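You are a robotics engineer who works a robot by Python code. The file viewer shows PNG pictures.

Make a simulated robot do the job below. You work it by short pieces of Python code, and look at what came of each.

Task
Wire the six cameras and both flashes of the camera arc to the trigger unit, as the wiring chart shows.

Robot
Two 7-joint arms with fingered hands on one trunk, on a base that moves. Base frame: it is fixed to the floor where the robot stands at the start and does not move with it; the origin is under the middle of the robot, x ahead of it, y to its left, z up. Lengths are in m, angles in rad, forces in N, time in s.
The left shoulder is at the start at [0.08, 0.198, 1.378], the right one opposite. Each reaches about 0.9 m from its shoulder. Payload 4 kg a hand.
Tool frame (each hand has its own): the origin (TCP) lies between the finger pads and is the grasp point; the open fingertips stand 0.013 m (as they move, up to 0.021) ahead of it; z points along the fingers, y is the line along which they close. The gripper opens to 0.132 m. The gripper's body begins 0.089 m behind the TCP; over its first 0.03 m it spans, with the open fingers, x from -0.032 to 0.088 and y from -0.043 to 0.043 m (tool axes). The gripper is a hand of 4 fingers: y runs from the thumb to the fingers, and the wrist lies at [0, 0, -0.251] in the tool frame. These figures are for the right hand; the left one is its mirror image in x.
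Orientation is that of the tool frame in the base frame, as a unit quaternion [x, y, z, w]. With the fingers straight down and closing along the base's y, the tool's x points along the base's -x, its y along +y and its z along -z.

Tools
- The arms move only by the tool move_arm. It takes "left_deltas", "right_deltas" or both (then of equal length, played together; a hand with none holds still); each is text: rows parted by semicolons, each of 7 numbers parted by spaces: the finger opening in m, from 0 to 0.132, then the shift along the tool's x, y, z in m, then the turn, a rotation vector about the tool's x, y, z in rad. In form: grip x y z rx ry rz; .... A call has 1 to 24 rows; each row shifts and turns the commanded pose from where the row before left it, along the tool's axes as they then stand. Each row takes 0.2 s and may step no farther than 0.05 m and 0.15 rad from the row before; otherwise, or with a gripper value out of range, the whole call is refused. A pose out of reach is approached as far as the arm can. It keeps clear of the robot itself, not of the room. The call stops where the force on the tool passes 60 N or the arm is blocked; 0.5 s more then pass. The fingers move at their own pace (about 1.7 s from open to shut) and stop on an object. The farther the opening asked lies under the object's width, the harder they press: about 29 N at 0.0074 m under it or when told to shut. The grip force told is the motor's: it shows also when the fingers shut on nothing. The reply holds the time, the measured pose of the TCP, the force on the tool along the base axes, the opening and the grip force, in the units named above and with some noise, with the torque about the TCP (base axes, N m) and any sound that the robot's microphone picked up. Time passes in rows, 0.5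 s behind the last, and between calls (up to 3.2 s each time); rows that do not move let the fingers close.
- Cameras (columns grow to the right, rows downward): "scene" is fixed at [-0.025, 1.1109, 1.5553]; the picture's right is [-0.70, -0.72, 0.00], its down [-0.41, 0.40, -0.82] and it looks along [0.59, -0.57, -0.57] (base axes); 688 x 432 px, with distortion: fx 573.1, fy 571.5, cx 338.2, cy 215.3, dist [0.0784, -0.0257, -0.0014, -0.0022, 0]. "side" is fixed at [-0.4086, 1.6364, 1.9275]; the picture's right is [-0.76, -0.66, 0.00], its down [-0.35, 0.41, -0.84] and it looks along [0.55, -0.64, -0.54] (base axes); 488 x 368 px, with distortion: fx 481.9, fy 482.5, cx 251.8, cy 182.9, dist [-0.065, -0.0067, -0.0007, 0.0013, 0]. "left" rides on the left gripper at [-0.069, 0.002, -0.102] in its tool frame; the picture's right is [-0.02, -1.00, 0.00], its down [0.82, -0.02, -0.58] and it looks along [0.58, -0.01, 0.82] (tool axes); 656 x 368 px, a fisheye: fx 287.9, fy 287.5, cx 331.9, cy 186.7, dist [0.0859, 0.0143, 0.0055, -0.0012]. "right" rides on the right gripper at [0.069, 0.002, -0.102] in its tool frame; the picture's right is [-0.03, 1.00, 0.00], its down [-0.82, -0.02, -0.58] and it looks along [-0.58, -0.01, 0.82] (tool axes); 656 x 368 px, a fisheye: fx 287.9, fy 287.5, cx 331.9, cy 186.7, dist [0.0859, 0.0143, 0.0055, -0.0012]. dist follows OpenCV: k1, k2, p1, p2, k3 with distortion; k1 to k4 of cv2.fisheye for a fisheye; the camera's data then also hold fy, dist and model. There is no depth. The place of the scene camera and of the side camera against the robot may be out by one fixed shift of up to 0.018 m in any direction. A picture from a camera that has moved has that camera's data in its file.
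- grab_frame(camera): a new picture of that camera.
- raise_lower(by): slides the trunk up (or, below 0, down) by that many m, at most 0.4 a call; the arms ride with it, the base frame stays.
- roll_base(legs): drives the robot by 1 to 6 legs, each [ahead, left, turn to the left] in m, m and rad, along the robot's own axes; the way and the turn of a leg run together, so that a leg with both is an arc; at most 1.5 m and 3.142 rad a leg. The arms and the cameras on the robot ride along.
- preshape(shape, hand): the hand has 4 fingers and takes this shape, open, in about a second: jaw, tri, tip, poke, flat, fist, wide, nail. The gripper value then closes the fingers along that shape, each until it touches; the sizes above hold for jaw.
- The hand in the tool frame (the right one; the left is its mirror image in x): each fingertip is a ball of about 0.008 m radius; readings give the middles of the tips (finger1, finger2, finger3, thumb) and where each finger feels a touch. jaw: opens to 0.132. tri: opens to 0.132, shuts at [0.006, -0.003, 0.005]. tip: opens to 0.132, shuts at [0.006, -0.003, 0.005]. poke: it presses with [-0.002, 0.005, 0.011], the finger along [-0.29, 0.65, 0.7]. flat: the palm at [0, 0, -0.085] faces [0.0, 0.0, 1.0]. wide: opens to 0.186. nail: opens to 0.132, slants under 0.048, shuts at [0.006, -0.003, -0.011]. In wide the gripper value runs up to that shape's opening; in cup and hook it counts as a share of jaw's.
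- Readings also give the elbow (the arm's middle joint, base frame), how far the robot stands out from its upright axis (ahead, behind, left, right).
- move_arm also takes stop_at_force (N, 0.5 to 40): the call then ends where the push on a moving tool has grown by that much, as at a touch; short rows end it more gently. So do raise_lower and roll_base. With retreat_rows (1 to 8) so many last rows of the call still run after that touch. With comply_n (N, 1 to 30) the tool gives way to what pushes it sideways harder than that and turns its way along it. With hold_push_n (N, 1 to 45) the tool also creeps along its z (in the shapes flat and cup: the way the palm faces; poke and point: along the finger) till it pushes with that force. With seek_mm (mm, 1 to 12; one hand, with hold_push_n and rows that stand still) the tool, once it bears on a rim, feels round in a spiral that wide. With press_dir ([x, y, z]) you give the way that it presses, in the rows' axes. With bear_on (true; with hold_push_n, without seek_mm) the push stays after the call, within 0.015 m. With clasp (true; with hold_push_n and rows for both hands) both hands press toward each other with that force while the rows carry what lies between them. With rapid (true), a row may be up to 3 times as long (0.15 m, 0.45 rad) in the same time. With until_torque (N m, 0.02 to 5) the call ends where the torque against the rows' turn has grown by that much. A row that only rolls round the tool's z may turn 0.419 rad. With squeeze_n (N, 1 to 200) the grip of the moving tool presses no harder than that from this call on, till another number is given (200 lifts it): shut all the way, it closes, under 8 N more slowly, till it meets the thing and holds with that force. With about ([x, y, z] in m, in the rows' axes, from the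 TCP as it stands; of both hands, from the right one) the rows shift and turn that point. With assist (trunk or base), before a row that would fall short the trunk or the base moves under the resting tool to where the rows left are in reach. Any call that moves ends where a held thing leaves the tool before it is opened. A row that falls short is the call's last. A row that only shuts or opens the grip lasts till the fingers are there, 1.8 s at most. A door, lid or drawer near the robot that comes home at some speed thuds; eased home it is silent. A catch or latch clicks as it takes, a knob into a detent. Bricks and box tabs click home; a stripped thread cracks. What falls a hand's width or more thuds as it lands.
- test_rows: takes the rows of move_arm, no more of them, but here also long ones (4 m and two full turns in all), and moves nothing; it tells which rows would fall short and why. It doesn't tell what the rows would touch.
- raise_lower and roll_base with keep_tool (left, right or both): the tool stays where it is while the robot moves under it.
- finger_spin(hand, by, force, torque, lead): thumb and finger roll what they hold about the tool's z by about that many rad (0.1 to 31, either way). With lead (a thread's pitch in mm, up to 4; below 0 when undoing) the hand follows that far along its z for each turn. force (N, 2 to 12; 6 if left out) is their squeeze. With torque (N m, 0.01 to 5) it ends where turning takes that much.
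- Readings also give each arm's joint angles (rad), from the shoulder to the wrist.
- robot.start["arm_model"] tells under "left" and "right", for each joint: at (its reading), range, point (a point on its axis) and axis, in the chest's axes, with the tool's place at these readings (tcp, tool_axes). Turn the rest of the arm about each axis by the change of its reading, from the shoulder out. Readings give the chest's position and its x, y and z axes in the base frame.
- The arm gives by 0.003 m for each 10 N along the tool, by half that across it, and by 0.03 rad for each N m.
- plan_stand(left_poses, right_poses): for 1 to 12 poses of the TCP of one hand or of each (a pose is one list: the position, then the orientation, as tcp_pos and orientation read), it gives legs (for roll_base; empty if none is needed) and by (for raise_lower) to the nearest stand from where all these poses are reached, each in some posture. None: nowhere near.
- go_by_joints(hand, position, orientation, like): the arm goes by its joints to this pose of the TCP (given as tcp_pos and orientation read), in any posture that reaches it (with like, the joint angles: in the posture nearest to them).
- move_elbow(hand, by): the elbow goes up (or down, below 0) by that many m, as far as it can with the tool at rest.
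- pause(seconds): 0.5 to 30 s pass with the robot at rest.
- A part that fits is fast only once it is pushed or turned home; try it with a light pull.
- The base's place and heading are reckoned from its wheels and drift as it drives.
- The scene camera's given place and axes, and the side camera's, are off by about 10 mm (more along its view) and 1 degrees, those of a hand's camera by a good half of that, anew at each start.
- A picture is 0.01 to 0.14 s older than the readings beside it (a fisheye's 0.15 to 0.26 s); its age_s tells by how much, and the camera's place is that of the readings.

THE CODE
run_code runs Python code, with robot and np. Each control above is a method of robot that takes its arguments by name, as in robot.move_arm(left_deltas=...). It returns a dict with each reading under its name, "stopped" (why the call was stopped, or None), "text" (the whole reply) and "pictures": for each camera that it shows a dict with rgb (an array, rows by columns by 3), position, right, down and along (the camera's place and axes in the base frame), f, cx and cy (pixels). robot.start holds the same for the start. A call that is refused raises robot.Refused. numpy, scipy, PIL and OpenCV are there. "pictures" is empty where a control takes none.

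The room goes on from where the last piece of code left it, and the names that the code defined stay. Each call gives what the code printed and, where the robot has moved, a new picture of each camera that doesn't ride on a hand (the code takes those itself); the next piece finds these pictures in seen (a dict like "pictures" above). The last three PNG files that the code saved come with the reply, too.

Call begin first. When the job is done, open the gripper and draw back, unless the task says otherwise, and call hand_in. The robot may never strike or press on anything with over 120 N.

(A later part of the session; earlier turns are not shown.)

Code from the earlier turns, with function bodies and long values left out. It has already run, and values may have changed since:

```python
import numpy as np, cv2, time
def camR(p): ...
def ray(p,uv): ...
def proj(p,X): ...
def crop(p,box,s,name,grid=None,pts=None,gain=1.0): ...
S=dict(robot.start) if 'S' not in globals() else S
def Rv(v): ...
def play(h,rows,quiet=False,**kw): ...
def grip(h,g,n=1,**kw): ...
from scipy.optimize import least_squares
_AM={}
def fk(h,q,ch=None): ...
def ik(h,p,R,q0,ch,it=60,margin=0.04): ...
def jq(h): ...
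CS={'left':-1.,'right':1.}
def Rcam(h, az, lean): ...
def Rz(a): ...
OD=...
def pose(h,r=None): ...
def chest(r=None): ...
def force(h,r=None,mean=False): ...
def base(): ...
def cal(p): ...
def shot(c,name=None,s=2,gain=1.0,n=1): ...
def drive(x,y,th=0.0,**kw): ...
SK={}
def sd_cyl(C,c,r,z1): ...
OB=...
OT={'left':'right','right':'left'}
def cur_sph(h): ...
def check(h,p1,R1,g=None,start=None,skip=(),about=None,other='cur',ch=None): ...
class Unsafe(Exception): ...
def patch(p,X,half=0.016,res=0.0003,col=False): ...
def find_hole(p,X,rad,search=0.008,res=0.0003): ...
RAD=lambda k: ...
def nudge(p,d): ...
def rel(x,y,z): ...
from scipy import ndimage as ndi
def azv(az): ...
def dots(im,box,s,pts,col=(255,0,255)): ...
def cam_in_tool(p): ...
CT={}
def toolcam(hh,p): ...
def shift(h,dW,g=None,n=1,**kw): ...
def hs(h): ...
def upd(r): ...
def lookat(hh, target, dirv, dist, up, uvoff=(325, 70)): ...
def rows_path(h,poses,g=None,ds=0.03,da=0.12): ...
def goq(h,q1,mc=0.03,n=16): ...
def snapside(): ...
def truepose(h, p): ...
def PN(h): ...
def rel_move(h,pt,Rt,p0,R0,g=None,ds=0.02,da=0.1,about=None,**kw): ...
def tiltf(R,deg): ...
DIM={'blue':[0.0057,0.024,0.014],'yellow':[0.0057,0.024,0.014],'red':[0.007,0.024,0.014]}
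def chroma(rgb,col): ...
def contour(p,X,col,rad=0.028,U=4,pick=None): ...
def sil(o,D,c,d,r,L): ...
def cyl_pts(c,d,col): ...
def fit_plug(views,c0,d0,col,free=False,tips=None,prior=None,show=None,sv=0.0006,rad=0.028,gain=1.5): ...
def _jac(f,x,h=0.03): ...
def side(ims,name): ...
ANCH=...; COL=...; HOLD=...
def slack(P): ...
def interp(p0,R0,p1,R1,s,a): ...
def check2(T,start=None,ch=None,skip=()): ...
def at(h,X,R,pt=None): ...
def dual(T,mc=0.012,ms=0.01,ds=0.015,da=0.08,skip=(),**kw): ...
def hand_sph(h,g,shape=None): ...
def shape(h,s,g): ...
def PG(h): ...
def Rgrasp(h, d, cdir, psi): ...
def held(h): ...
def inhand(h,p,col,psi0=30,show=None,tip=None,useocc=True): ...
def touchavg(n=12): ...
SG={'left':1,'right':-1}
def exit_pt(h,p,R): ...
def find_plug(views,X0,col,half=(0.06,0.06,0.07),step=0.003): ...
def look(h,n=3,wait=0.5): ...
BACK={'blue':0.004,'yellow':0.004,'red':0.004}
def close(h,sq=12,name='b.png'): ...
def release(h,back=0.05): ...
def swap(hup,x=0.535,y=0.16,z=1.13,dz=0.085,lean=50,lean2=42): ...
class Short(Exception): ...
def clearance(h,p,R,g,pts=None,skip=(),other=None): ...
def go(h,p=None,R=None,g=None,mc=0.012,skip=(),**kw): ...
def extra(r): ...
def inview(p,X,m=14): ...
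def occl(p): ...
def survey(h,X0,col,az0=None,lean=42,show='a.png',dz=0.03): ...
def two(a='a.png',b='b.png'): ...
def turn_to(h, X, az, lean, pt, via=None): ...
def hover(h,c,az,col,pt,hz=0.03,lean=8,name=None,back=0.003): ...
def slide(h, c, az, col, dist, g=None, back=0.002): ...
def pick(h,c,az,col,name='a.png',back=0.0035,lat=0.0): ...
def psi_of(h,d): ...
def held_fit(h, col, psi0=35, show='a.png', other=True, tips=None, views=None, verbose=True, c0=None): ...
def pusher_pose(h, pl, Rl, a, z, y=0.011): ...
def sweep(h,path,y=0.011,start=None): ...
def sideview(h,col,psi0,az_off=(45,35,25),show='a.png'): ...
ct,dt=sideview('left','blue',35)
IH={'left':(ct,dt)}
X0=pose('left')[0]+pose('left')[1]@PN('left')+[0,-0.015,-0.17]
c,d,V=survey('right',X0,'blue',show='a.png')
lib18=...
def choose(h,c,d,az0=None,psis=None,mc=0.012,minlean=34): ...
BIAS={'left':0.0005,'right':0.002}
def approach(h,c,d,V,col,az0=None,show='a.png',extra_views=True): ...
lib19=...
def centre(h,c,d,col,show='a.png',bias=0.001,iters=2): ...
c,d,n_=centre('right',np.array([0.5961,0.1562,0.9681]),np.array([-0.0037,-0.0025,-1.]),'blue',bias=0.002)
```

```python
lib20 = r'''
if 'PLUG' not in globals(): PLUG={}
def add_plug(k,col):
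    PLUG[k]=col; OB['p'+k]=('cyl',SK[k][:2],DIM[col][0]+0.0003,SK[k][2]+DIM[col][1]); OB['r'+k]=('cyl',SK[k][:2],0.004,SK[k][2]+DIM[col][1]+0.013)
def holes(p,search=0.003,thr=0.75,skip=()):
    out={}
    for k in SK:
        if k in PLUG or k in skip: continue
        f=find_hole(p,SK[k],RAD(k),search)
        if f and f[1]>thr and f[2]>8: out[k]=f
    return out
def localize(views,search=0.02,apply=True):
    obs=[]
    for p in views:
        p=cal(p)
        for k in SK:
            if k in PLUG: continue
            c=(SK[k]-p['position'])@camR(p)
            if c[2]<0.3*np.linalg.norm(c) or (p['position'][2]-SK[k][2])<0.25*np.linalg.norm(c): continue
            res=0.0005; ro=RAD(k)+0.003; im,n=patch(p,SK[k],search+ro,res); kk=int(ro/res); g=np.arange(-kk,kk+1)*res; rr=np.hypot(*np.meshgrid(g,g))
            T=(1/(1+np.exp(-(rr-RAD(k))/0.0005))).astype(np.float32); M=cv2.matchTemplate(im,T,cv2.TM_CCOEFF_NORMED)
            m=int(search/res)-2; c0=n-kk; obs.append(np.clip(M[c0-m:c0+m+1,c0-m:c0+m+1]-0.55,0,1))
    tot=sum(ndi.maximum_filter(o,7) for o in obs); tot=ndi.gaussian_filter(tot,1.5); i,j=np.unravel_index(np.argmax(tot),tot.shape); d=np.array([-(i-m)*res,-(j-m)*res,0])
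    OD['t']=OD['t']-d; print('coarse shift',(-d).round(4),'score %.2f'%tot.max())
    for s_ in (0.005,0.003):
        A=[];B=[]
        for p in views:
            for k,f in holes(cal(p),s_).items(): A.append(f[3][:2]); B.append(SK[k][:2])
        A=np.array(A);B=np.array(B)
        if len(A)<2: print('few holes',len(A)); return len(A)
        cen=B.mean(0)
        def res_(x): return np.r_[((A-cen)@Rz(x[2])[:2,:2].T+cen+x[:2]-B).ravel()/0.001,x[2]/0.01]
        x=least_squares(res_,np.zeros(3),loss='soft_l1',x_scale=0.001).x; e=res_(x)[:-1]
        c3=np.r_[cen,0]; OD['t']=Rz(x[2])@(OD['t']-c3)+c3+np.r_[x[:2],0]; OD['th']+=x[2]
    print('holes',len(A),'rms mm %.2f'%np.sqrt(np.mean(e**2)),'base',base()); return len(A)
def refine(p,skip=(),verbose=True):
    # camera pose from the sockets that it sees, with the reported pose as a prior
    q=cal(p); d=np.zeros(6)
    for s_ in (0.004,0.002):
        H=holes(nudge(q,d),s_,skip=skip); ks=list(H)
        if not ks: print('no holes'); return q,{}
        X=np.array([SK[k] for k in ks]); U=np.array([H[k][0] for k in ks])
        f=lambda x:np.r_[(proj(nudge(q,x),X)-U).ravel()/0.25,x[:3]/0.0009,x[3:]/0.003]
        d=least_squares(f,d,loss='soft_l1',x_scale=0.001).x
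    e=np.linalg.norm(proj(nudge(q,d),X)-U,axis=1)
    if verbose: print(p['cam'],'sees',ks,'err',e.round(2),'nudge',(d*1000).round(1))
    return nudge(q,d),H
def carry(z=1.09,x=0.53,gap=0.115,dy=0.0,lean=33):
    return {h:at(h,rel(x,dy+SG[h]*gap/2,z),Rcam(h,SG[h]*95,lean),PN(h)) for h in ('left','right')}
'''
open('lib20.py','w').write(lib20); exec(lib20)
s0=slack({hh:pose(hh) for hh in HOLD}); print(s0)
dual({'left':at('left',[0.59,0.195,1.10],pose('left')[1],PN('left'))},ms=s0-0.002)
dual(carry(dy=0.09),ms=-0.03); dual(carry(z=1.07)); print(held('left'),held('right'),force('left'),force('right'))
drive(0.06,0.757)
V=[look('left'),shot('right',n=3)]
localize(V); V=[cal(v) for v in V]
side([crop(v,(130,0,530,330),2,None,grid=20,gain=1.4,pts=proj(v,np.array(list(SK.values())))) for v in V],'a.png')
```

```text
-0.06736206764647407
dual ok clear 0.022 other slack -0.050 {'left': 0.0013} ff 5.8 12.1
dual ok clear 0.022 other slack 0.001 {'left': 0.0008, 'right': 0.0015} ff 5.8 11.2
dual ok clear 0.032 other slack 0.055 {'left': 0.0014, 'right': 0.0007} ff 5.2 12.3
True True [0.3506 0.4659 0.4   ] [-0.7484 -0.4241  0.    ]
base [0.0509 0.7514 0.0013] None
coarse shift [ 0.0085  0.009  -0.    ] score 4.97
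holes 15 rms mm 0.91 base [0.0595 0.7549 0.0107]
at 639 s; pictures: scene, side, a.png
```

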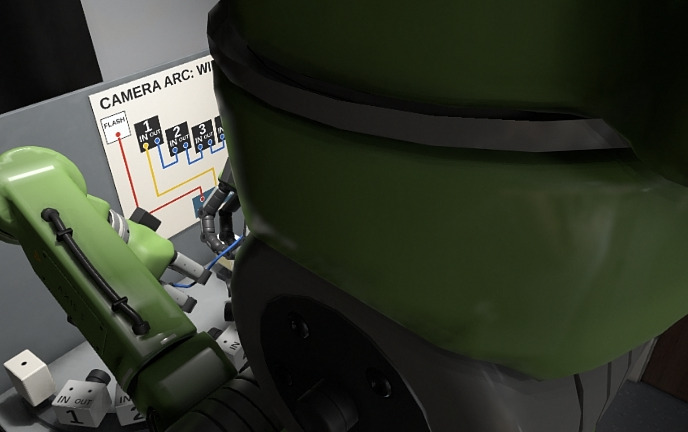

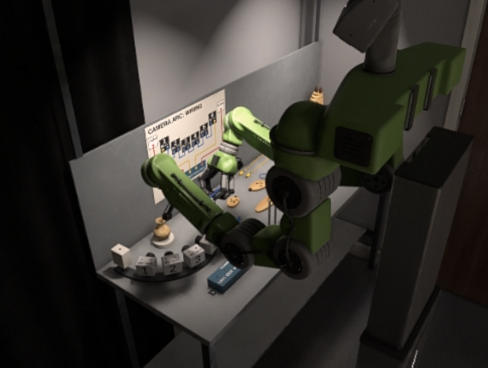

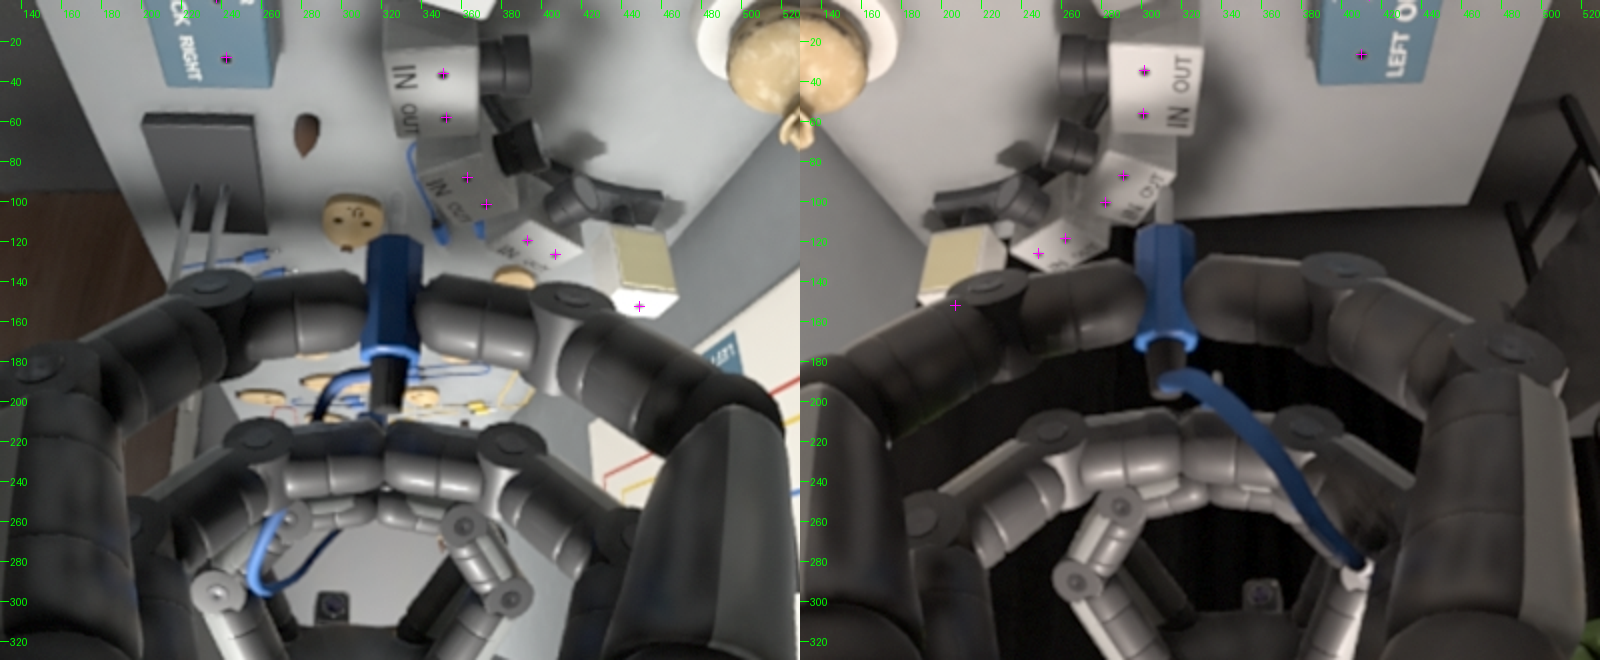

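```python
lib21 = r'''
def tip_t(h): return IH[h][0]+IH[h][1]*(DIM[COL[0]][1]/2+DIM[COL[0]][2])
def Rins(h,az):
    dt=IH[h][1]; R=Rcam(h,az,psi_of(h,dt)); v=R@dt; w=np.cross(v,[0,0,-1.]); s=np.linalg.norm(w)
    return R if s<1e-9 else Rv(w/s*np.arcsin(s))@R
def over(h,k,az,hz):
    R=Rins(h,az); return SK[k]+[0,0,hz]-R@tip_t(h),R
def az_table(h,k,azs,g=0.026):
    ch=chest(); Lp=DIM[COL[0]][2]; out=[]
    for az in azs:
        p,R=over(h,k,az,-Lp); q,e=ik(h,p,R,jq(h),ch,it=150)
        own=k if k[0]=='F' else ('trig' if k[0]=='T' else 'cam'+k[0]); pts=fk(h,q,ch)[2]
        c=clearance(h,p,R,g,pts,skip=(own,)+tuple('cam'+n for n in '123456'))
        c2=clearance(h,p,R,g,None,skip=[o for o in OB if not(o==own or o.startswith('cam'))])
        cam=p+R@CT[h][0]; los=min([9]+[(sd_cyl(np.linspace(cam,SK[k]+[0,0,0.004],40),*OB[t+j][1:])).min() for j in PLUG for t in 'pr'])
        print('az %d clear %.4f %s | top %.4f %s | sight %.3f | ik %.4f q5-7'%(az,c[0],c[1],c2[0],c2[1],los,e),q[4:].round(2))
def tipfit(h,p,show=None,px=None,extra_pts=None,s=7):
    tc=toolcam(h,p); Tt=tip_t(h); dt=IH[h][1]; Lp=DIM[COL[0]][2]
    u1=proj(tc,Tt); u0=proj(tc,Tt-dt*0.007); e=(u1-u0)/np.linalg.norm(u1-u0); nrm=np.array([-e[1],e[0]])
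    ss=np.arange(-14,12,0.25); tt=np.arange(-16,16.01,0.25); G=u1+ss[:,None,None]*e+tt[None,:,None]*nrm
    I=cv2.remap(p['rgb'].astype(np.float32).mean(2),G[...,0].astype(np.float32),G[...,1].astype(np.float32),cv2.INTER_CUBIC); I=np.log(np.maximum(I,3)+15)
    pw=PINR[COL[0]]*289/np.linalg.norm(Tt-tc['position']); Gs,Gt=np.gradient(ndi.gaussian_filter(I,1.5),0.25); best=(-9,0,0)
    # outline of the pin's end: two straight sides and a rounded nose
    ph=np.linspace(-np.pi/2,np.pi/2,15); nl=1.25*pw
    os_=np.r_[np.linspace(-9,-nl,8),np.cos(ph)*nl-nl,np.linspace(-9,-nl,8)]; ot=np.r_[np.full(8,-pw),np.sin(ph)*pw,np.full(8,pw)]
    ns=np.r_[np.zeros(8),np.cos(ph),np.zeros(8)]; nt=np.r_[-np.ones(8),np.sin(ph),np.ones(8)]
    for s0 in np.arange(-5,6,0.25):
        for t0 in np.arange(-6,6.01,0.25):
            co=[(os_+s0-ss[0])/0.25,(ot+t0-tt[0])/0.25]
            v=ndi.map_coordinates(Gs,co,order=1,mode='nearest')*ns+ndi.map_coordinates(Gt,co,order=1,mode='nearest')*nt
            sc=np.sqrt(np.abs(v)+1e-4).mean()
            if sc>best[0]: best=(sc,s0,t0)
    end=u1+best[1]*e+best[2]*nrm if px is None else np.array(px,float)
    uv=end-0.6*e; T2=tc['position']+ray(tc,uv)*np.linalg.norm(Tt-tc['position'])
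    print('pin end px',end.round(1),'model',u1.round(1),'score %.2f'%best[0])
    if show:
        bx=(int(u1[0])-40,int(u1[1])-38,int(u1[0])+40,int(u1[1])+30); im=crop(p,bx,s,None,grid=10,gain=1.5)
        dots(im,bx,s,end+np.outer(os_,e)+np.outer(ot,nrm),(0,255,0))
        if extra_pts is not None: dots(im,bx,s,extra_pts)
        im.save(show)
    return T2
PINR={'blue':0.00175,'yellow':0.00175,'red':0.003}
def aim(h,k,show='a.png',px=None,move=True,hz=None,p=None):
    p=p or look(h,n=4); q,H=refine(p); t=np.linspace(0,2*np.pi,12,endpoint=False)
    T2=tipfit(h,p,show,px,extra_pts=proj(q,SK[k]+RAD(k)*np.c_[np.cos(t),np.sin(t),0*t]))
    p0,R0=truepose(h,q); Tw=p0+R0@T2; dv=SK[k]-Tw; dW=R0@IH[h][1]
    print('tip - socket mm',(-dv*1000).round(2),'tilt deg',np.degrees(dW[:2]).round(1))
    if move:
        dz=0 if hz is None else dv[2]+hz
        if np.linalg.norm(dv[:2])>0.008: raise Unsafe('too far off')
        shift(h,[dv[0],dv[1],dz],n=2)
        return -dv[2]+dz
    return -dv[2]
def wait_pose(h,k,az,gap=0.115,dz=0.035,azw=None,hz=0.008):
    # pose of the other hand while hand h is over socket k
    o=OT[h]; p,R=over(h,k,az,hz); A=p+R@PN(h); azw=az+180 if azw is None else azw
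    return at(o,A+azv(azw)*gap+[0,0,dz],Rcam(o,azw,33),PN(o))
'''
open('lib21.py','w').write(lib21); exec(lib21)
print(IH)
az_table('right','4I',range(-150,-70,15)); az_table('left','3O',range(75,160,15))
T={'right':over('right','4I',-100,0.05),'left':wait_pose('right','4I',-100,azw=95,hz=0.05)}
dual(T)
T={'right':over('right','4I',-100,0.008),'left':wait_pose('right','4I',-100,azw=95,hz=0.0)}
dual(T,ds=0.008)
hz=aim('right','4I',hz=0.005)
crop(shot('right',n=2),(180,0,480,260),3,'b.png',grid=20,gain=1.5)
```

```text
{'left': (array([-0.0197, -0.0017, -0.0088]), array([-0.5321, -0.0398,  0.8457])), 'right': (array([ 0.0187,  0.0009, -0.0065]), array([0.5702, 0.0035, 0.8215]))}
az -150 clear 0.0790 trig | top 0.0072 cam4 | sight 9.000 | ik 0.0000 q5-7 [ 0.48 -1.21 -1.51]
az -135 clear 0.0713 rod2 | top 0.0072 cam4 | sight 9.000 | ik 0.0000 q5-7 [ 0.71 -1.31 -1.84]
az -120 clear 0.0663 rod2 | top 0.0071 cam4 | sight 9.000 | ik 0.0000 q5-7 [ 0.91 -1.46 -2.11]
az -105 clear 0.0667 rod1 | top 0.0071 cam4 | sight 9.000 | ik 0.0001 q5-7 [ 1.06 -1.63 -2.33]
az -90 clear 0.0680 trig | top 0.0071 cam4 | sight 9.000 | ik 0.0001 q5-7 [ 1.16 -1.78 -2.52]
az -75 clear 0.0696 trig | top 0.0071 cam4 | sight 9.000 | ik 0.0000 q5-7 [ 1.22 -1.92 -2.71]
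az 75 clear 0.0684 trig | top 0.0056 cam3 | sight 9.000 | ik 0.0000 q5-7 [ 1.2  -1.98 -2.62]
az 90 clear 0.0672 trig | top 0.0055 cam3 | sight 9.000 | ik 0.0001 q5-7 [ 1.15 -1.86 -2.43]
az 105 clear 0.0677 trig | top 0.0052 cam3 | sight 9.000 | ik 0.0001 q5-7 [ 1.06 -1.72 -2.23]
az 120 clear 0.0700 trig | top 0.0050 cam3 | sight 9.000 | ik 0.0000 q5-7 [ 0.93 -1.58 -2.02]
az 135 clear 0.0742 trig | top 0.0050 cam3 | sight 9.000 | ik 0.0000 q5-7 [ 0.76 -1.44 -1.76]
az 150 clear 0.0802 trig | top 0.0050 cam3 | sight 9.000 | ik 0.0000 q5-7 [ 0.56 -1.34 -1.46]
dual ok clear 0.033 other slack 0.043 {'right': 0.0022, 'left': 0.0008} ff 5.5 12.2
dual ok clear 0.029 cam4 slack 0.044 {'right': 0.0009, 'left': 0.0017} ff 5.7 11.5
right sees ['4I', '4O', 'TL', 'TO', 'TB'] err [0.17 0.09 0.17 0.07 0.02] nudge [ 0.1 -0.1 -1.1  0.8 -0.  -3.7]
pin end px [311.3  91.3] model [316.   92.1] score 0.50
tip - socket mm [ 3.12 -1.15  7.48] tilt deg [ 0. -0.]
at 644 s; pictures: scene, side, a.png, b.png
```

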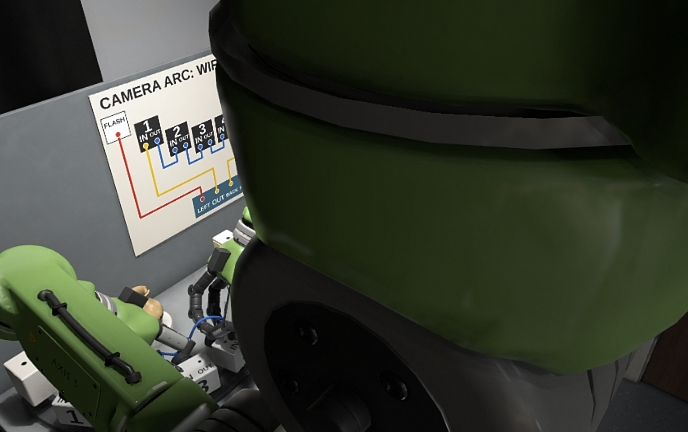

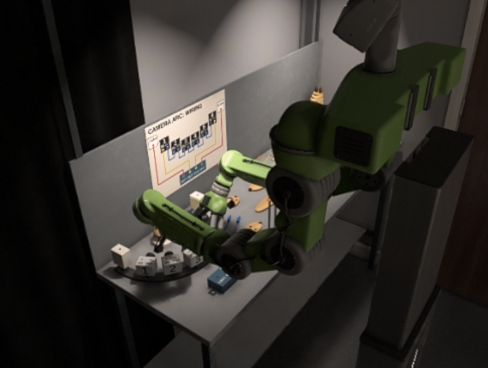

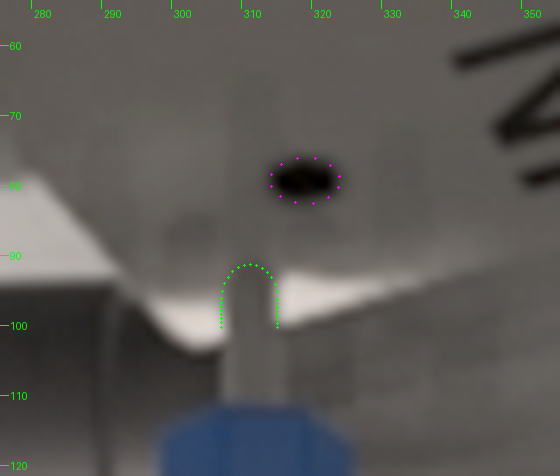

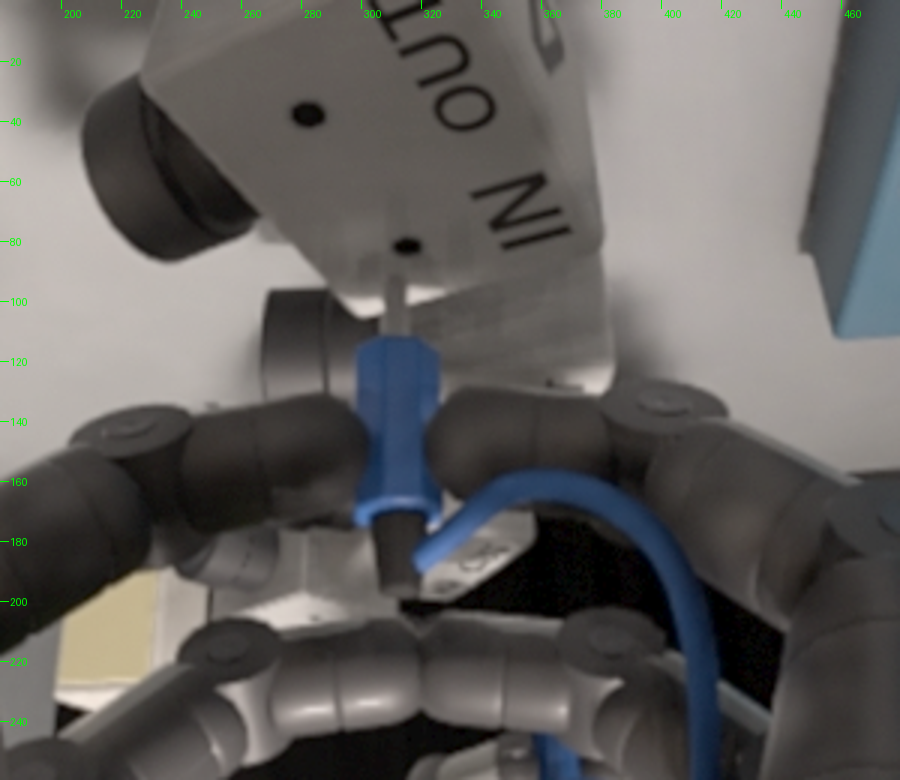

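```python
h='right'; k='4I'
for i in range(3):
    hz=aim(h,k,px=(311.3,91.3),hz=0.004)
hz=aim(h,k,px=(311.3,91.3),move=False)
z0=pose(h)[0][2]
r=shift(h,[0,0,-(hz+0.005)],n=int((hz+0.005)/0.0007),stop_at_force=2.5); hs(h)
p=look(h,n=3); aim(h,k,px=(311.3,91.3),move=False,show='b.png',p=p); two()
```

```text
right sees ['4I', '4O', 'TL', 'TO', 'TB'] err [0.09 0.05 0.17 0.03 0.06] nudge [ 0.  -1.5 -0.   0.8  2.4 -3.3]
pin end px [311.3  91.3] model [316.   92.1] score 0.43
tip - socket mm [ 0.54 -0.48  4.65] tilt deg [-0. -0.]
right sees ['4I', '4O', 'TL', 'TO', 'TB'] err [0.14 0.05 0.19 0.06 0.06] nudge [ 0.3 -0.7 -0.7  0.5  1.6 -4.9]
pin end px [311.3  91.3] model [316.   92.1] score 0.39
tip - socket mm [-0.24  0.14  4.68] tilt deg [-0.  -0.1]
right sees ['4I', '4O', 'TL', 'TO', 'TB'] err [0.22 0.09 0.16 0.03 0.02] nudge [ 1.8 -0.6 -1.   0.2  1.  -3. ]
pin end px [311.3  91.3] model [316.   92.1] score 0.44
tip - socket mm [ 0.1  -0.49  3.63] tilt deg [ 0. -0.]
right sees ['4I', '4O', 'TL', 'TO', 'TB'] err [0.21 0.07 0.14 0.04 0.01] nudge [ 1.8 -0.6 -1.   0.3  1.3 -2.6]
pin end px [311.3  91.3] model [316.   92.1] score 0.43
tip - socket mm [-0.25 -0.13  3.77] tilt deg [ 0. -0.]
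   >> stopped in row 7 (right hand): the force on the tool changed by as much as was asked; the commanded pose now lies on the row's line, as far along as the tool got
STOPPED stopped in row 7 (right hand): the force on the tool changed by as much as was asked; the commanded pose now lies on the row's line, as far along as the tool got
right w 0.0021 ff 11.8 F [-0.2 -0.5  0.2] tips [[0.0177, 0.01, -0.0095], [-0.0181, 0.0059, -0.0113], [-0.0182, -0.0055, -0.012], [0.0182, -0.0122, -0.0107]] touch [[0.019, 0.0052, -0.0064], None, None, [0.0187, -0.0064, -0.0073]]
right sees ['4I', '4O', 'TL', 'TO', 'TB'] err [0.06 0.1  0.17 0.08 0.03] nudge [ 0.  -1.3 -1.1  0.9  0.7 -2.6]
pin end px [311.3  91.3] model [316.   92.1] score 0.40
tip - socket mm [-0.09  1.05  1.44] tilt deg [ 0.  -0.1]
at 651 s; pictures: scene, side, a.png
```

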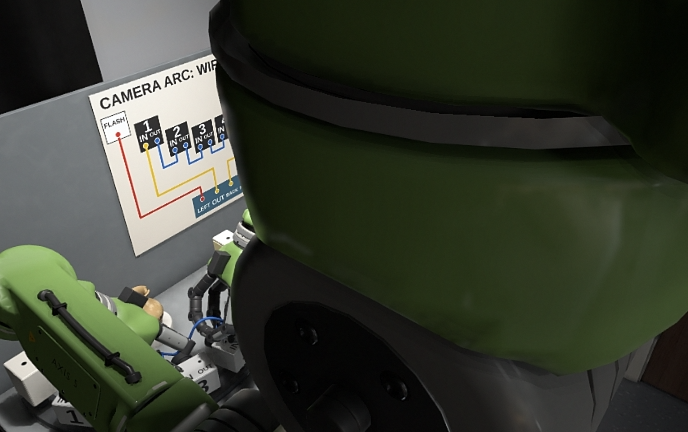

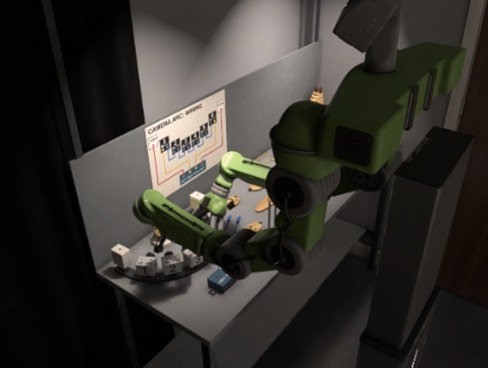

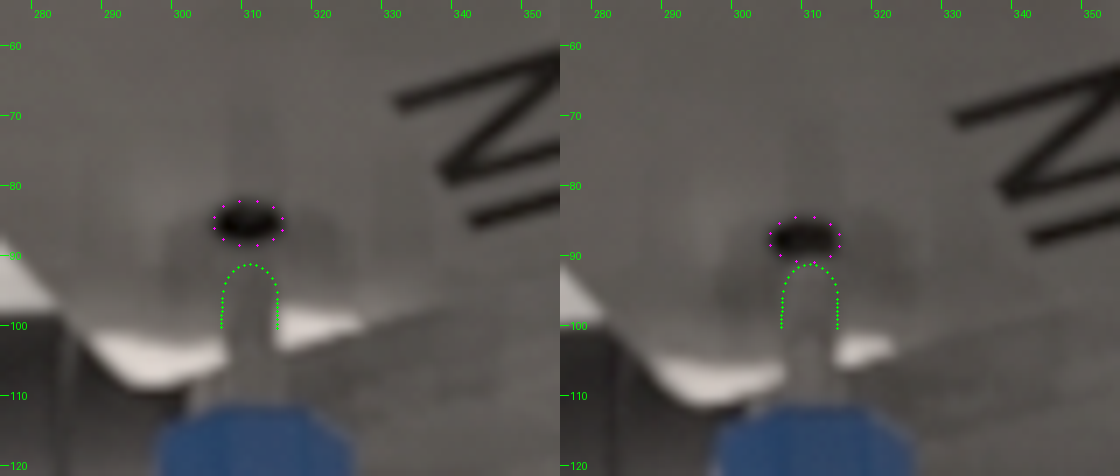

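```python
lib22 = r'''
DEP={'left':0.0,'right':0.0}; PX={}
def aim(h,k,show='a.png',px=None,move=True,hz=None,p=None,touch=False,quiet=False):
    p=p or look(h,n=4); q,H=refine(p,verbose=not quiet); t=np.linspace(0,2*np.pi,12,endpoint=False)
    px=px if px is not None else PX.get(h)
    T2=tipfit(h,p,show,px,extra_pts=proj(q,SK[k]+RAD(k)*np.c_[np.cos(t),np.sin(t),0*t]))
    p0,R0=truepose(h,q); u=T2-CT[h][0]; u/=np.linalg.norm(u)
    if touch:
        DEP[h]=(SK[k][2]-(p0+R0@T2)[2])/(R0@u)[2]; print('depth correction %.4f'%DEP[h])
    Tw=p0+R0@(T2+u*DEP[h]); dv=SK[k]-Tw; dW=R0@IH[h][1]
    print('tip - socket mm',(-dv*1000).round(2),'target seen' if k in H else 'target not seen',len(H))
    LAST.update(dv=dv,R=R0,H=H)
    if move:
        dz=0 if hz is None else dv[2]+hz
        if np.linalg.norm(dv[:2])>0.008: raise Unsafe('too far off')
        if dz>0.0005: shift(h,[0,0,dz]); shift(h,[dv[0],dv[1],0])
        else: shift(h,[dv[0],dv[1],dz],n=2)
        return -dv[2]+dz
    return -dv[2]
LAST={}
def down(h,dist,f=2.5,step=0.0007):
    r=shift(h,[0,0,-dist],n=max(1,int(round(dist/step))),stop_at_force=f,quiet=True)
    for l in r['text'].split('\n'):
        if 'sound' in l or 'click' in l or 'heard' in l or 'left the tool' in l: print('  >>',l)
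    stop=r['stopped']; upd(robot.pause(seconds=0.6)); print('down:',(stop or 'no stop')[:20],'F',force(h,mean=True).round(1),'ff',S[h+'_finger_force'],held(h)); return stop
'''
open('lib22.py','w').write(lib22); exec(lib22)
import io,contextlib
PX[h]=(311.3,91.3)
aim(h,k,p=p,touch=True,hz=0.0015,quiet=True)
for i in range(3):
    hz=aim(h,k,move=False,quiet=True)
    if np.linalg.norm(LAST['dv'][:2])<0.0004: break
    shift(h,[*LAST['dv'][:2],0])
down(h,hz+0.005)
aim(h,k,move=False,show='b.png',quiet=True); two()
```

```text
pin end px [311.3  91.3] model [316.   92.1] score 0.40
depth correction 0.0023
tip - socket mm [ 0.4   2.77 -0.  ] target seen 5
pin end px [311.3  91.3] model [316.   92.1] score 0.49
tip - socket mm [-0.25 -0.62  1.69] target seen 5
pin end px [311.3  91.3] model [316.   92.1] score 0.50
tip - socket mm [-0.24 -0.57  1.7 ] target seen 5
pin end px [311.3  91.3] model [316.   92.1] score 0.46
tip - socket mm [-0.12  0.64  1.11] target seen 5
down: stopped in row 9 (ri F [ 0.4 -0.  -0.3] ff 11.6 True
pin end px [311.3  91.3] model [316.   92.1] score 0.37
tip - socket mm [-0.2  -0.   -3.95] target not seen 4
at 659 s; pictures: scene, side, a.png
```

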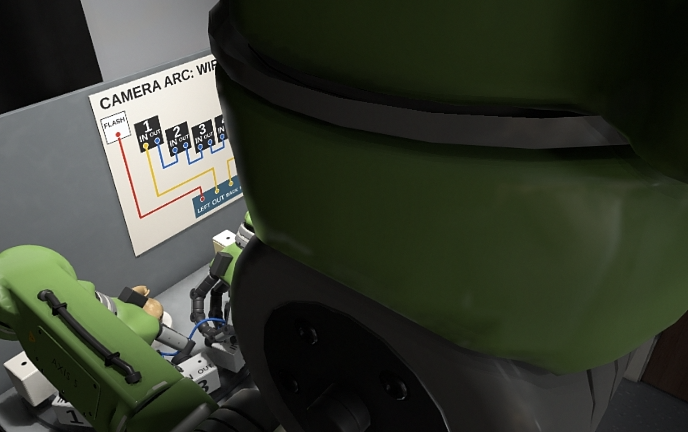

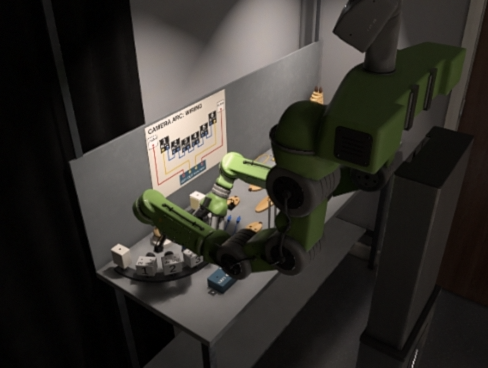

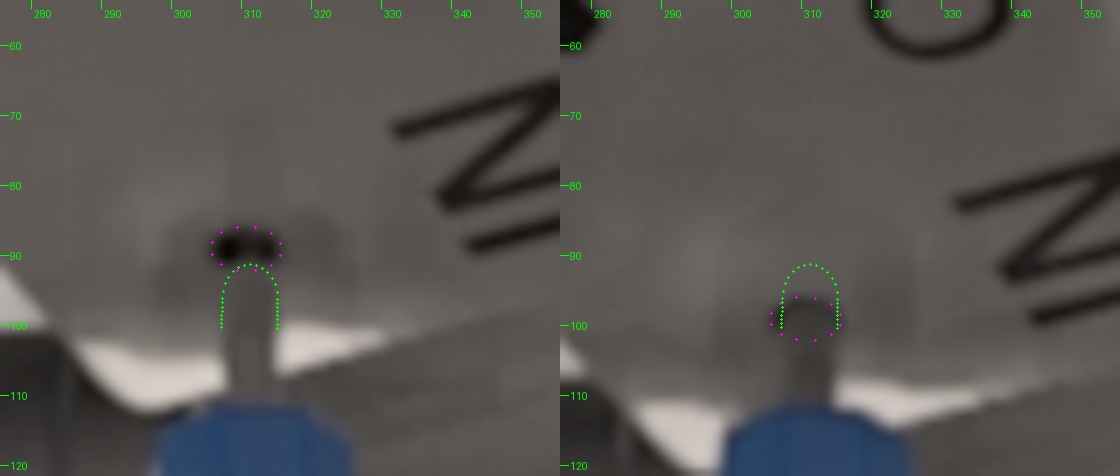

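```python
r=shift(h,[0,0,-0.012],n=16,stop_at_force=9); print(r['text'].split('chest axes')[1]); hs(h)
p=look(h,n=4); aim(h,k,move=False,quiet=True,p=p)
crop(p,(230,40,400,230),4,'b.png',grid=20,gain=1.8); two()
```

```text
>> stopped in row 16 (right hand): the force on the tool changed by as much as was asked; the commanded pose now lies on the row's line, as far along as the tool got
STOPPED stopped in row 16 (right hand): the force on the tool changed by as much as was asked; the commanded pose now lies on the row's line, as far along as the tool got
: [[0.9942, 0.1077, -0.0026], [-0.1077, 0.9942, 0.0001], [0.0026, 0.0002, 1.0]]
stops so far: 2
stopped in row 16 (right hand): the force on the tool changed by as much as was asked; the commanded pose now lies on the row's line, as far along as the tool got
right w 0.0021 ff 12.0 F [ 0.8 -0.7  1.3] tips [[0.0173, 0.0099, -0.0111], [-0.0181, 0.0059, -0.0113], [-0.0182, -0.0055, -0.012], [0.0182, -0.0122, -0.0107]] touch [[0.0187, 0.0049, -0.0061], None, None, [0.017, -0.0071, -0.0073]]
pin end px [311.3  91.3] model [316.   92.1] score 0.14
tip - socket mm [ 0.07 -0.5  -9.55] target not seen 4
at 663 s; pictures: scene, side, a.png
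```

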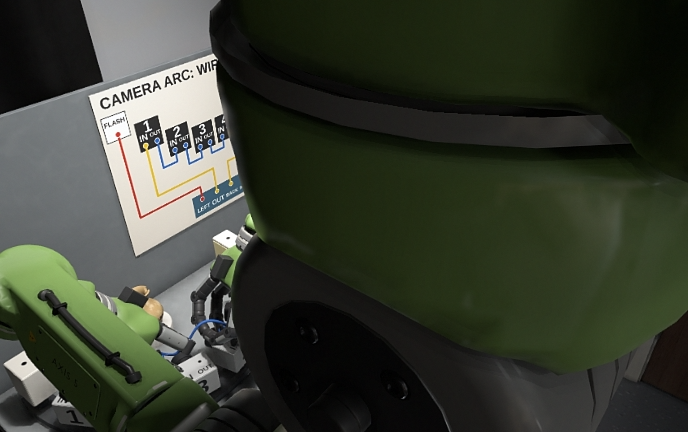

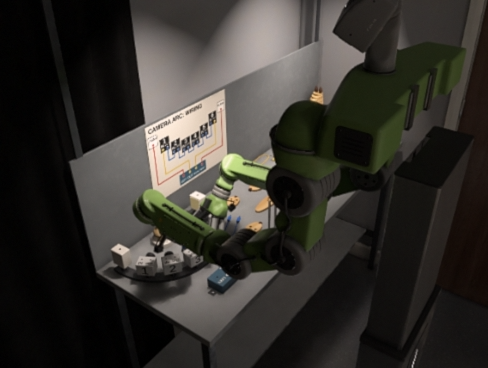

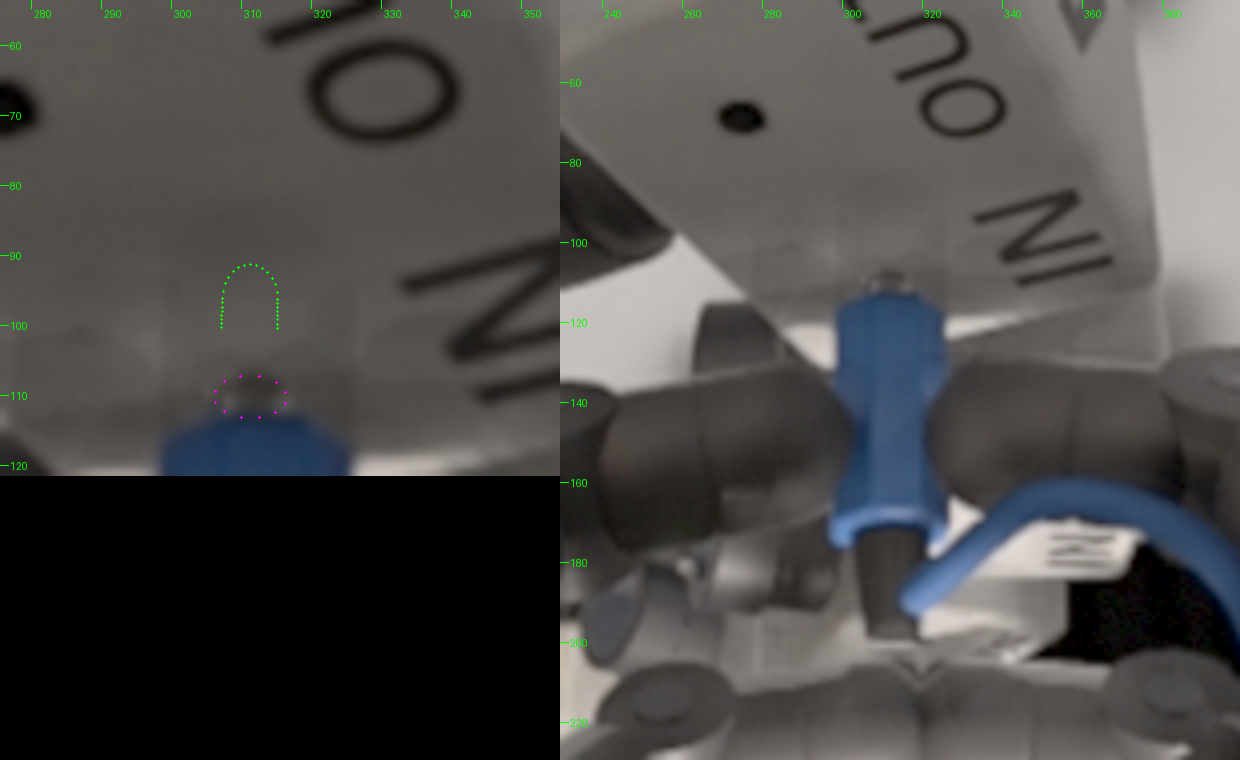

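```python
def depth_now(h,k,n=2):
    p=shot(h,n=n); q,H=refine(p,verbose=False); p0,R0=truepose(h,q); return (p0+R0@tip_t(h))[2]-SK[k][2],p
def front_px(h,p):
    # row of the body's front edge on the plug's axis
    u=int(round(proj(toolcam(h,p),tip_t(h)-IH[h][1]*0.016)[0])); c=chroma(p['rgb'][70:150,u-7:u+4],COL[0]).mean(1); lo=np.median(c[:15]); hi=np.percentile(c,85); i=np.argmax(c>(lo+hi)/2)
    return 70+i-1+((lo+hi)/2-c[i-1])/(c[i]-c[i-1])
for i in range(14):
    r=play(h,[[0,*(pose(h)[1].T@[0,0,-0.001]),0,0,0]]+[[0,0,0,0,0,0,0]]*3)
    F=force(h,mean=True); dz,p=depth_now(h,k); print(i,'F',F.round(1),'depth %.4f'%dz,'front %.1f'%front_px(h,p),'ff',S[h+'_finger_force'])
    if F[2]>15 or 'click' in r['text'] or r['stopped']: break
crop(p,(230,40,400,230),4,'a.png',grid=20,gain=1.8)
```

```text
0 F [-0.7 -1.7  1.8] depth -0.0081 front 113.3 ff 11.3
1 F [-1.7 -1.9  3.9] depth -0.0082 front 113.4 ff 11.7
2 F [-0.7 -1.6  5.4] depth -0.0083 front 113.4 ff 12.3
3 F [-1.2 -0.7  6.8] depth -0.0084 front 113.5 ff 11.9
4 F [-1.9 -1.1  8. ] depth -0.0088 front 114.1 ff 11.8
5 F [-2.7 -0.8 10. ] depth -0.0094 front 114.4 ff 12.8
6 F [-2.8 -1.3  9.6] depth -0.0101 front 115.1 ff 12.1
7 F [-2.5 -0.4 10.6] depth -0.0104 front 115.0 ff 11.8
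   >> heard: snap
8 F [-1.9 -1.   8. ] depth -0.0129 front 115.8 ff 11.9
9 F [-2.  -1.1  7.9] depth -0.0137 front 115.9 ff 11.3
10 F [-2.4 -0.9 10. ] depth -0.0145 front 116.0 ff 11.9
11 F [-3.  -1.3 10.8] depth -0.0145 front 116.3 ff 12.1
12 F [-3.7 -1.2 12.6] depth -0.0149 front 116.8 ff 12.1
13 F [-3.8 -1.3 14.4] depth -0.0153 front 117.7 ff 11.6
at 675 s; pictures: scene, side, a.png
```

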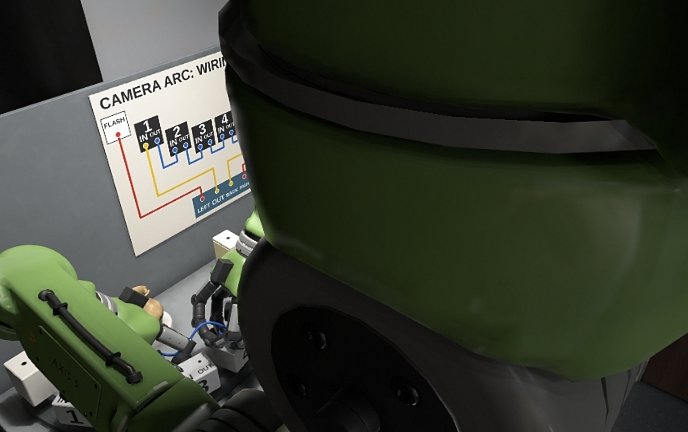

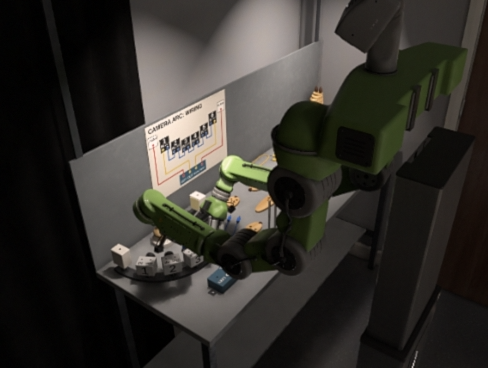

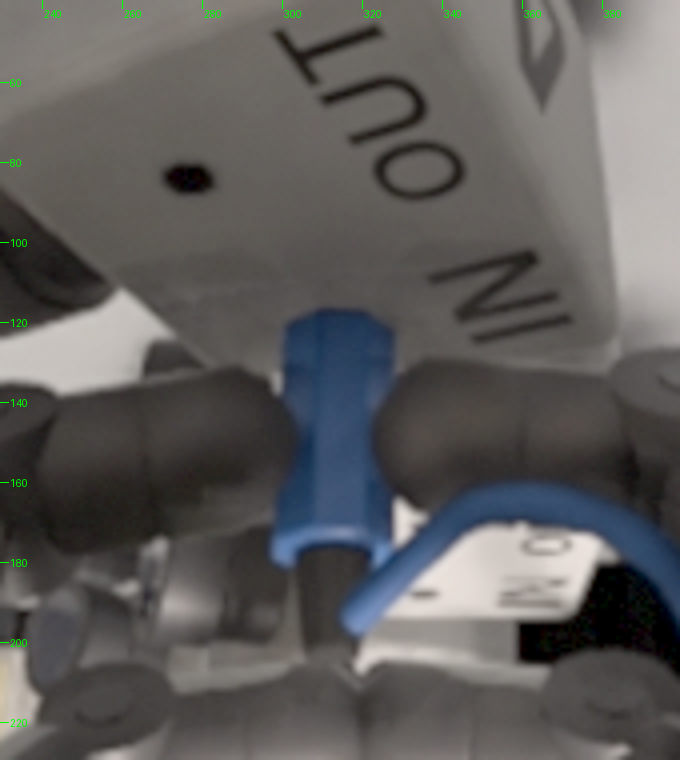

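```python
shift(h,[0,0,0.006],n=4); upd(robot.pause(seconds=0.6)); print(force(h,mean=True))
grip(h,0.016); grip(h,0.026); HOLD[h]=None; add_plug(k,'blue'); ANCH[0]=SK[k].copy()
r=shift(h,[0,0,0.022],n=8,stop_at_force=2.5)
grip(h,0.06)
b=look(h,n=2); a=shot('left',n=2)
side([crop(a,(130,0,530,368),2,None,grid=20,gain=1.6),crop(b,(130,0,530,368),2,None,grid=20,gain=1.6)],'a.png')
```

```text
[-0.0372 -0.5992  3.37  ]
at 683 s; pictures: scene, side, a.png
```

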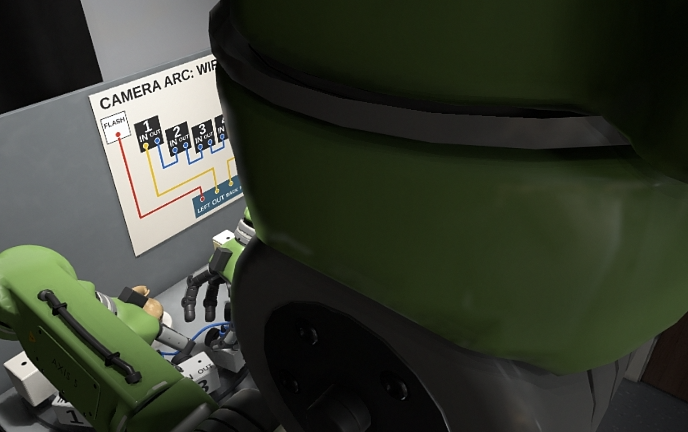

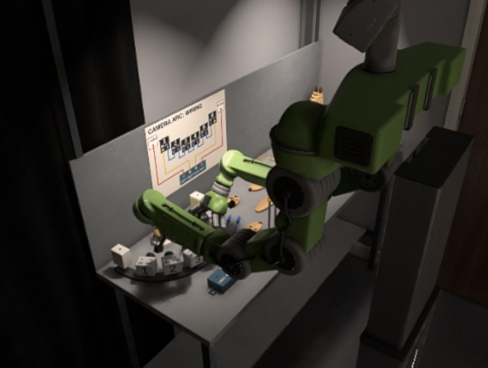

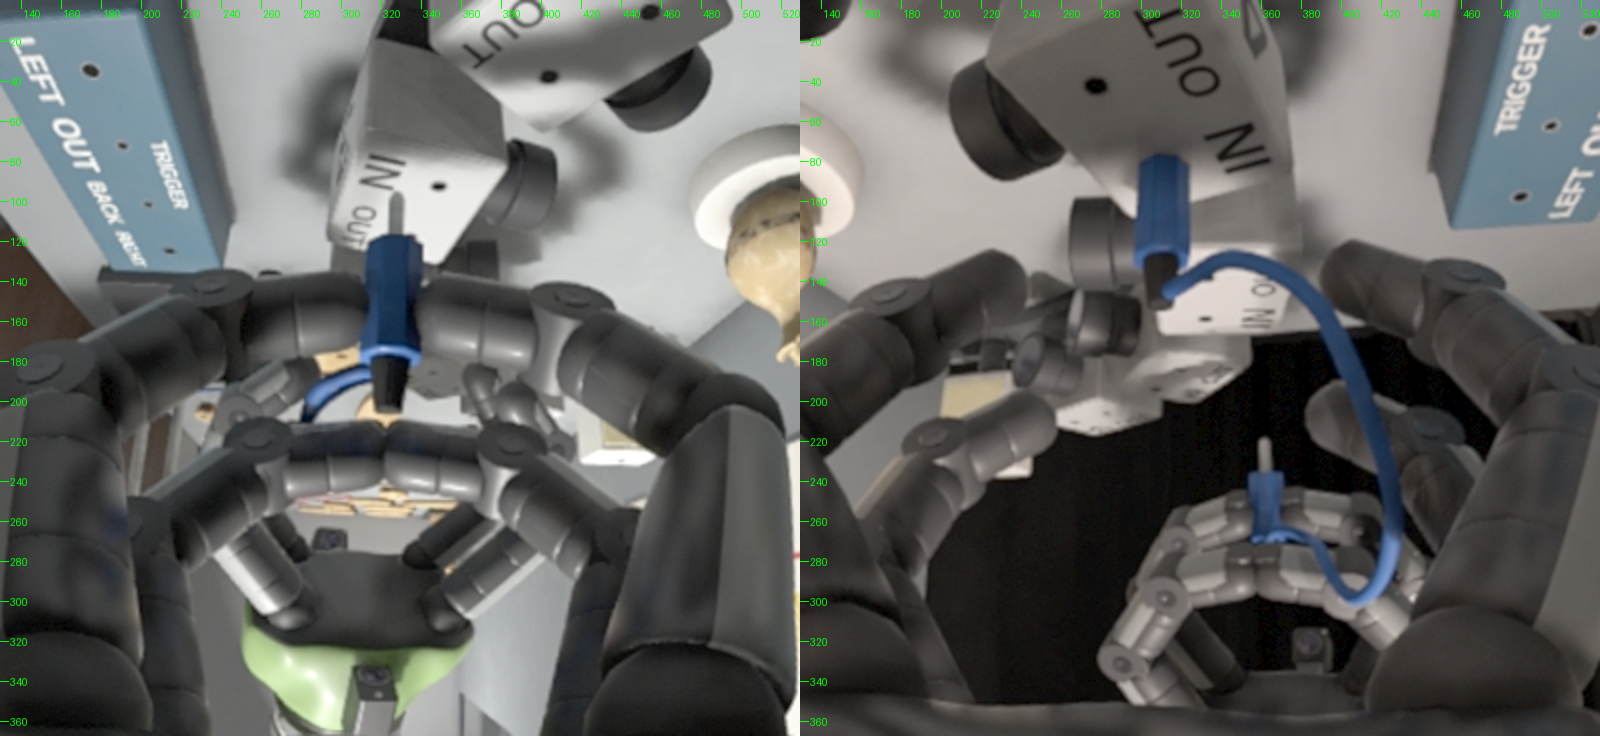

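```python
def retreat(h,g=0.115,dist=0.07,lat=0.0):
    p,R=pose(h); c=clearance(h,p,R,g,None,skip=[o for o in OB if o[0] in 'pr' and o[1:] in PLUG],other=cur_sph(OT[h])); 
    if c[0]<0.003: raise Unsafe('cannot open '+str(c))
    grip(h,g); r=shift(h,-R[:,2]*dist+R[:,1]*lat+[0,0,0.01],n=14,stop_at_force=2.5); return r['stopped']
print(retreat('right',lat=0.008))
go('right',*at('right',[0.58,0.63,1.03],Rcam('right',-120,25),PN('right')),quiet=True)
h='left'; k='3O'; PX.pop(h,None); DEP[h]=0
dual({'left':over(h,k,100,0.007)},ds=0.008,mc=0.004)
pr,Rr=lookat('right',SK[k]+[0,0,0.01],[0.75,0.35,-0.5],0.21,[-0.5,-0.3,-1],uvoff=(325,80))
try: go('right',pr,Rr,quiet=True)
except Unsafe as ex: print(ex)
hz=aim(h,k,move=False)
b=shot('right',n=3); q,H=refine(b); uv=proj(q,SK[k]); crop(q,(uv[0]-60,max(0,uv[1]-40),uv[0]+60,uv[1]+80),5,'b.png',grid=10,gain=1.5); two()
```

```text
None
dual ok clear 0.015 r4I slack 0.066 {'left': 0.0007} ff 5.3 0.0
right clearance 0.0040 to other, ik err 0.0001 q [-0.41 -0.65  0.99  1.43  0.34 -1.16 -1.33]
left sees ['5O', 'TO', 'TB', 'TR'] err [0.06 0.05 0.02 0.14] nudge [-0.4  0.7  0.2 -0.3 -0.2 -3.1]
pin end px [328.4  93.9] model [329.8  98.5] score 0.51
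tip - socket mm [-1.01  3.15  4.6 ] target not seen 4
right sees ['1O', '2I', '4O', '5I', '5O', '6I', '6O', 'FR', 'FL', 'TL', 'TO', 'TB', 'TR'] err [0.29 0.11 0.13 0.2  0.08 0.09 0.11 0.16 0.08 0.17 0.07 0.02 0.33] nudge [-0.4 -0.4  0.1 -1.8 -0.6 -3.6]
at 692 s; pictures: scene, side, a.png
```

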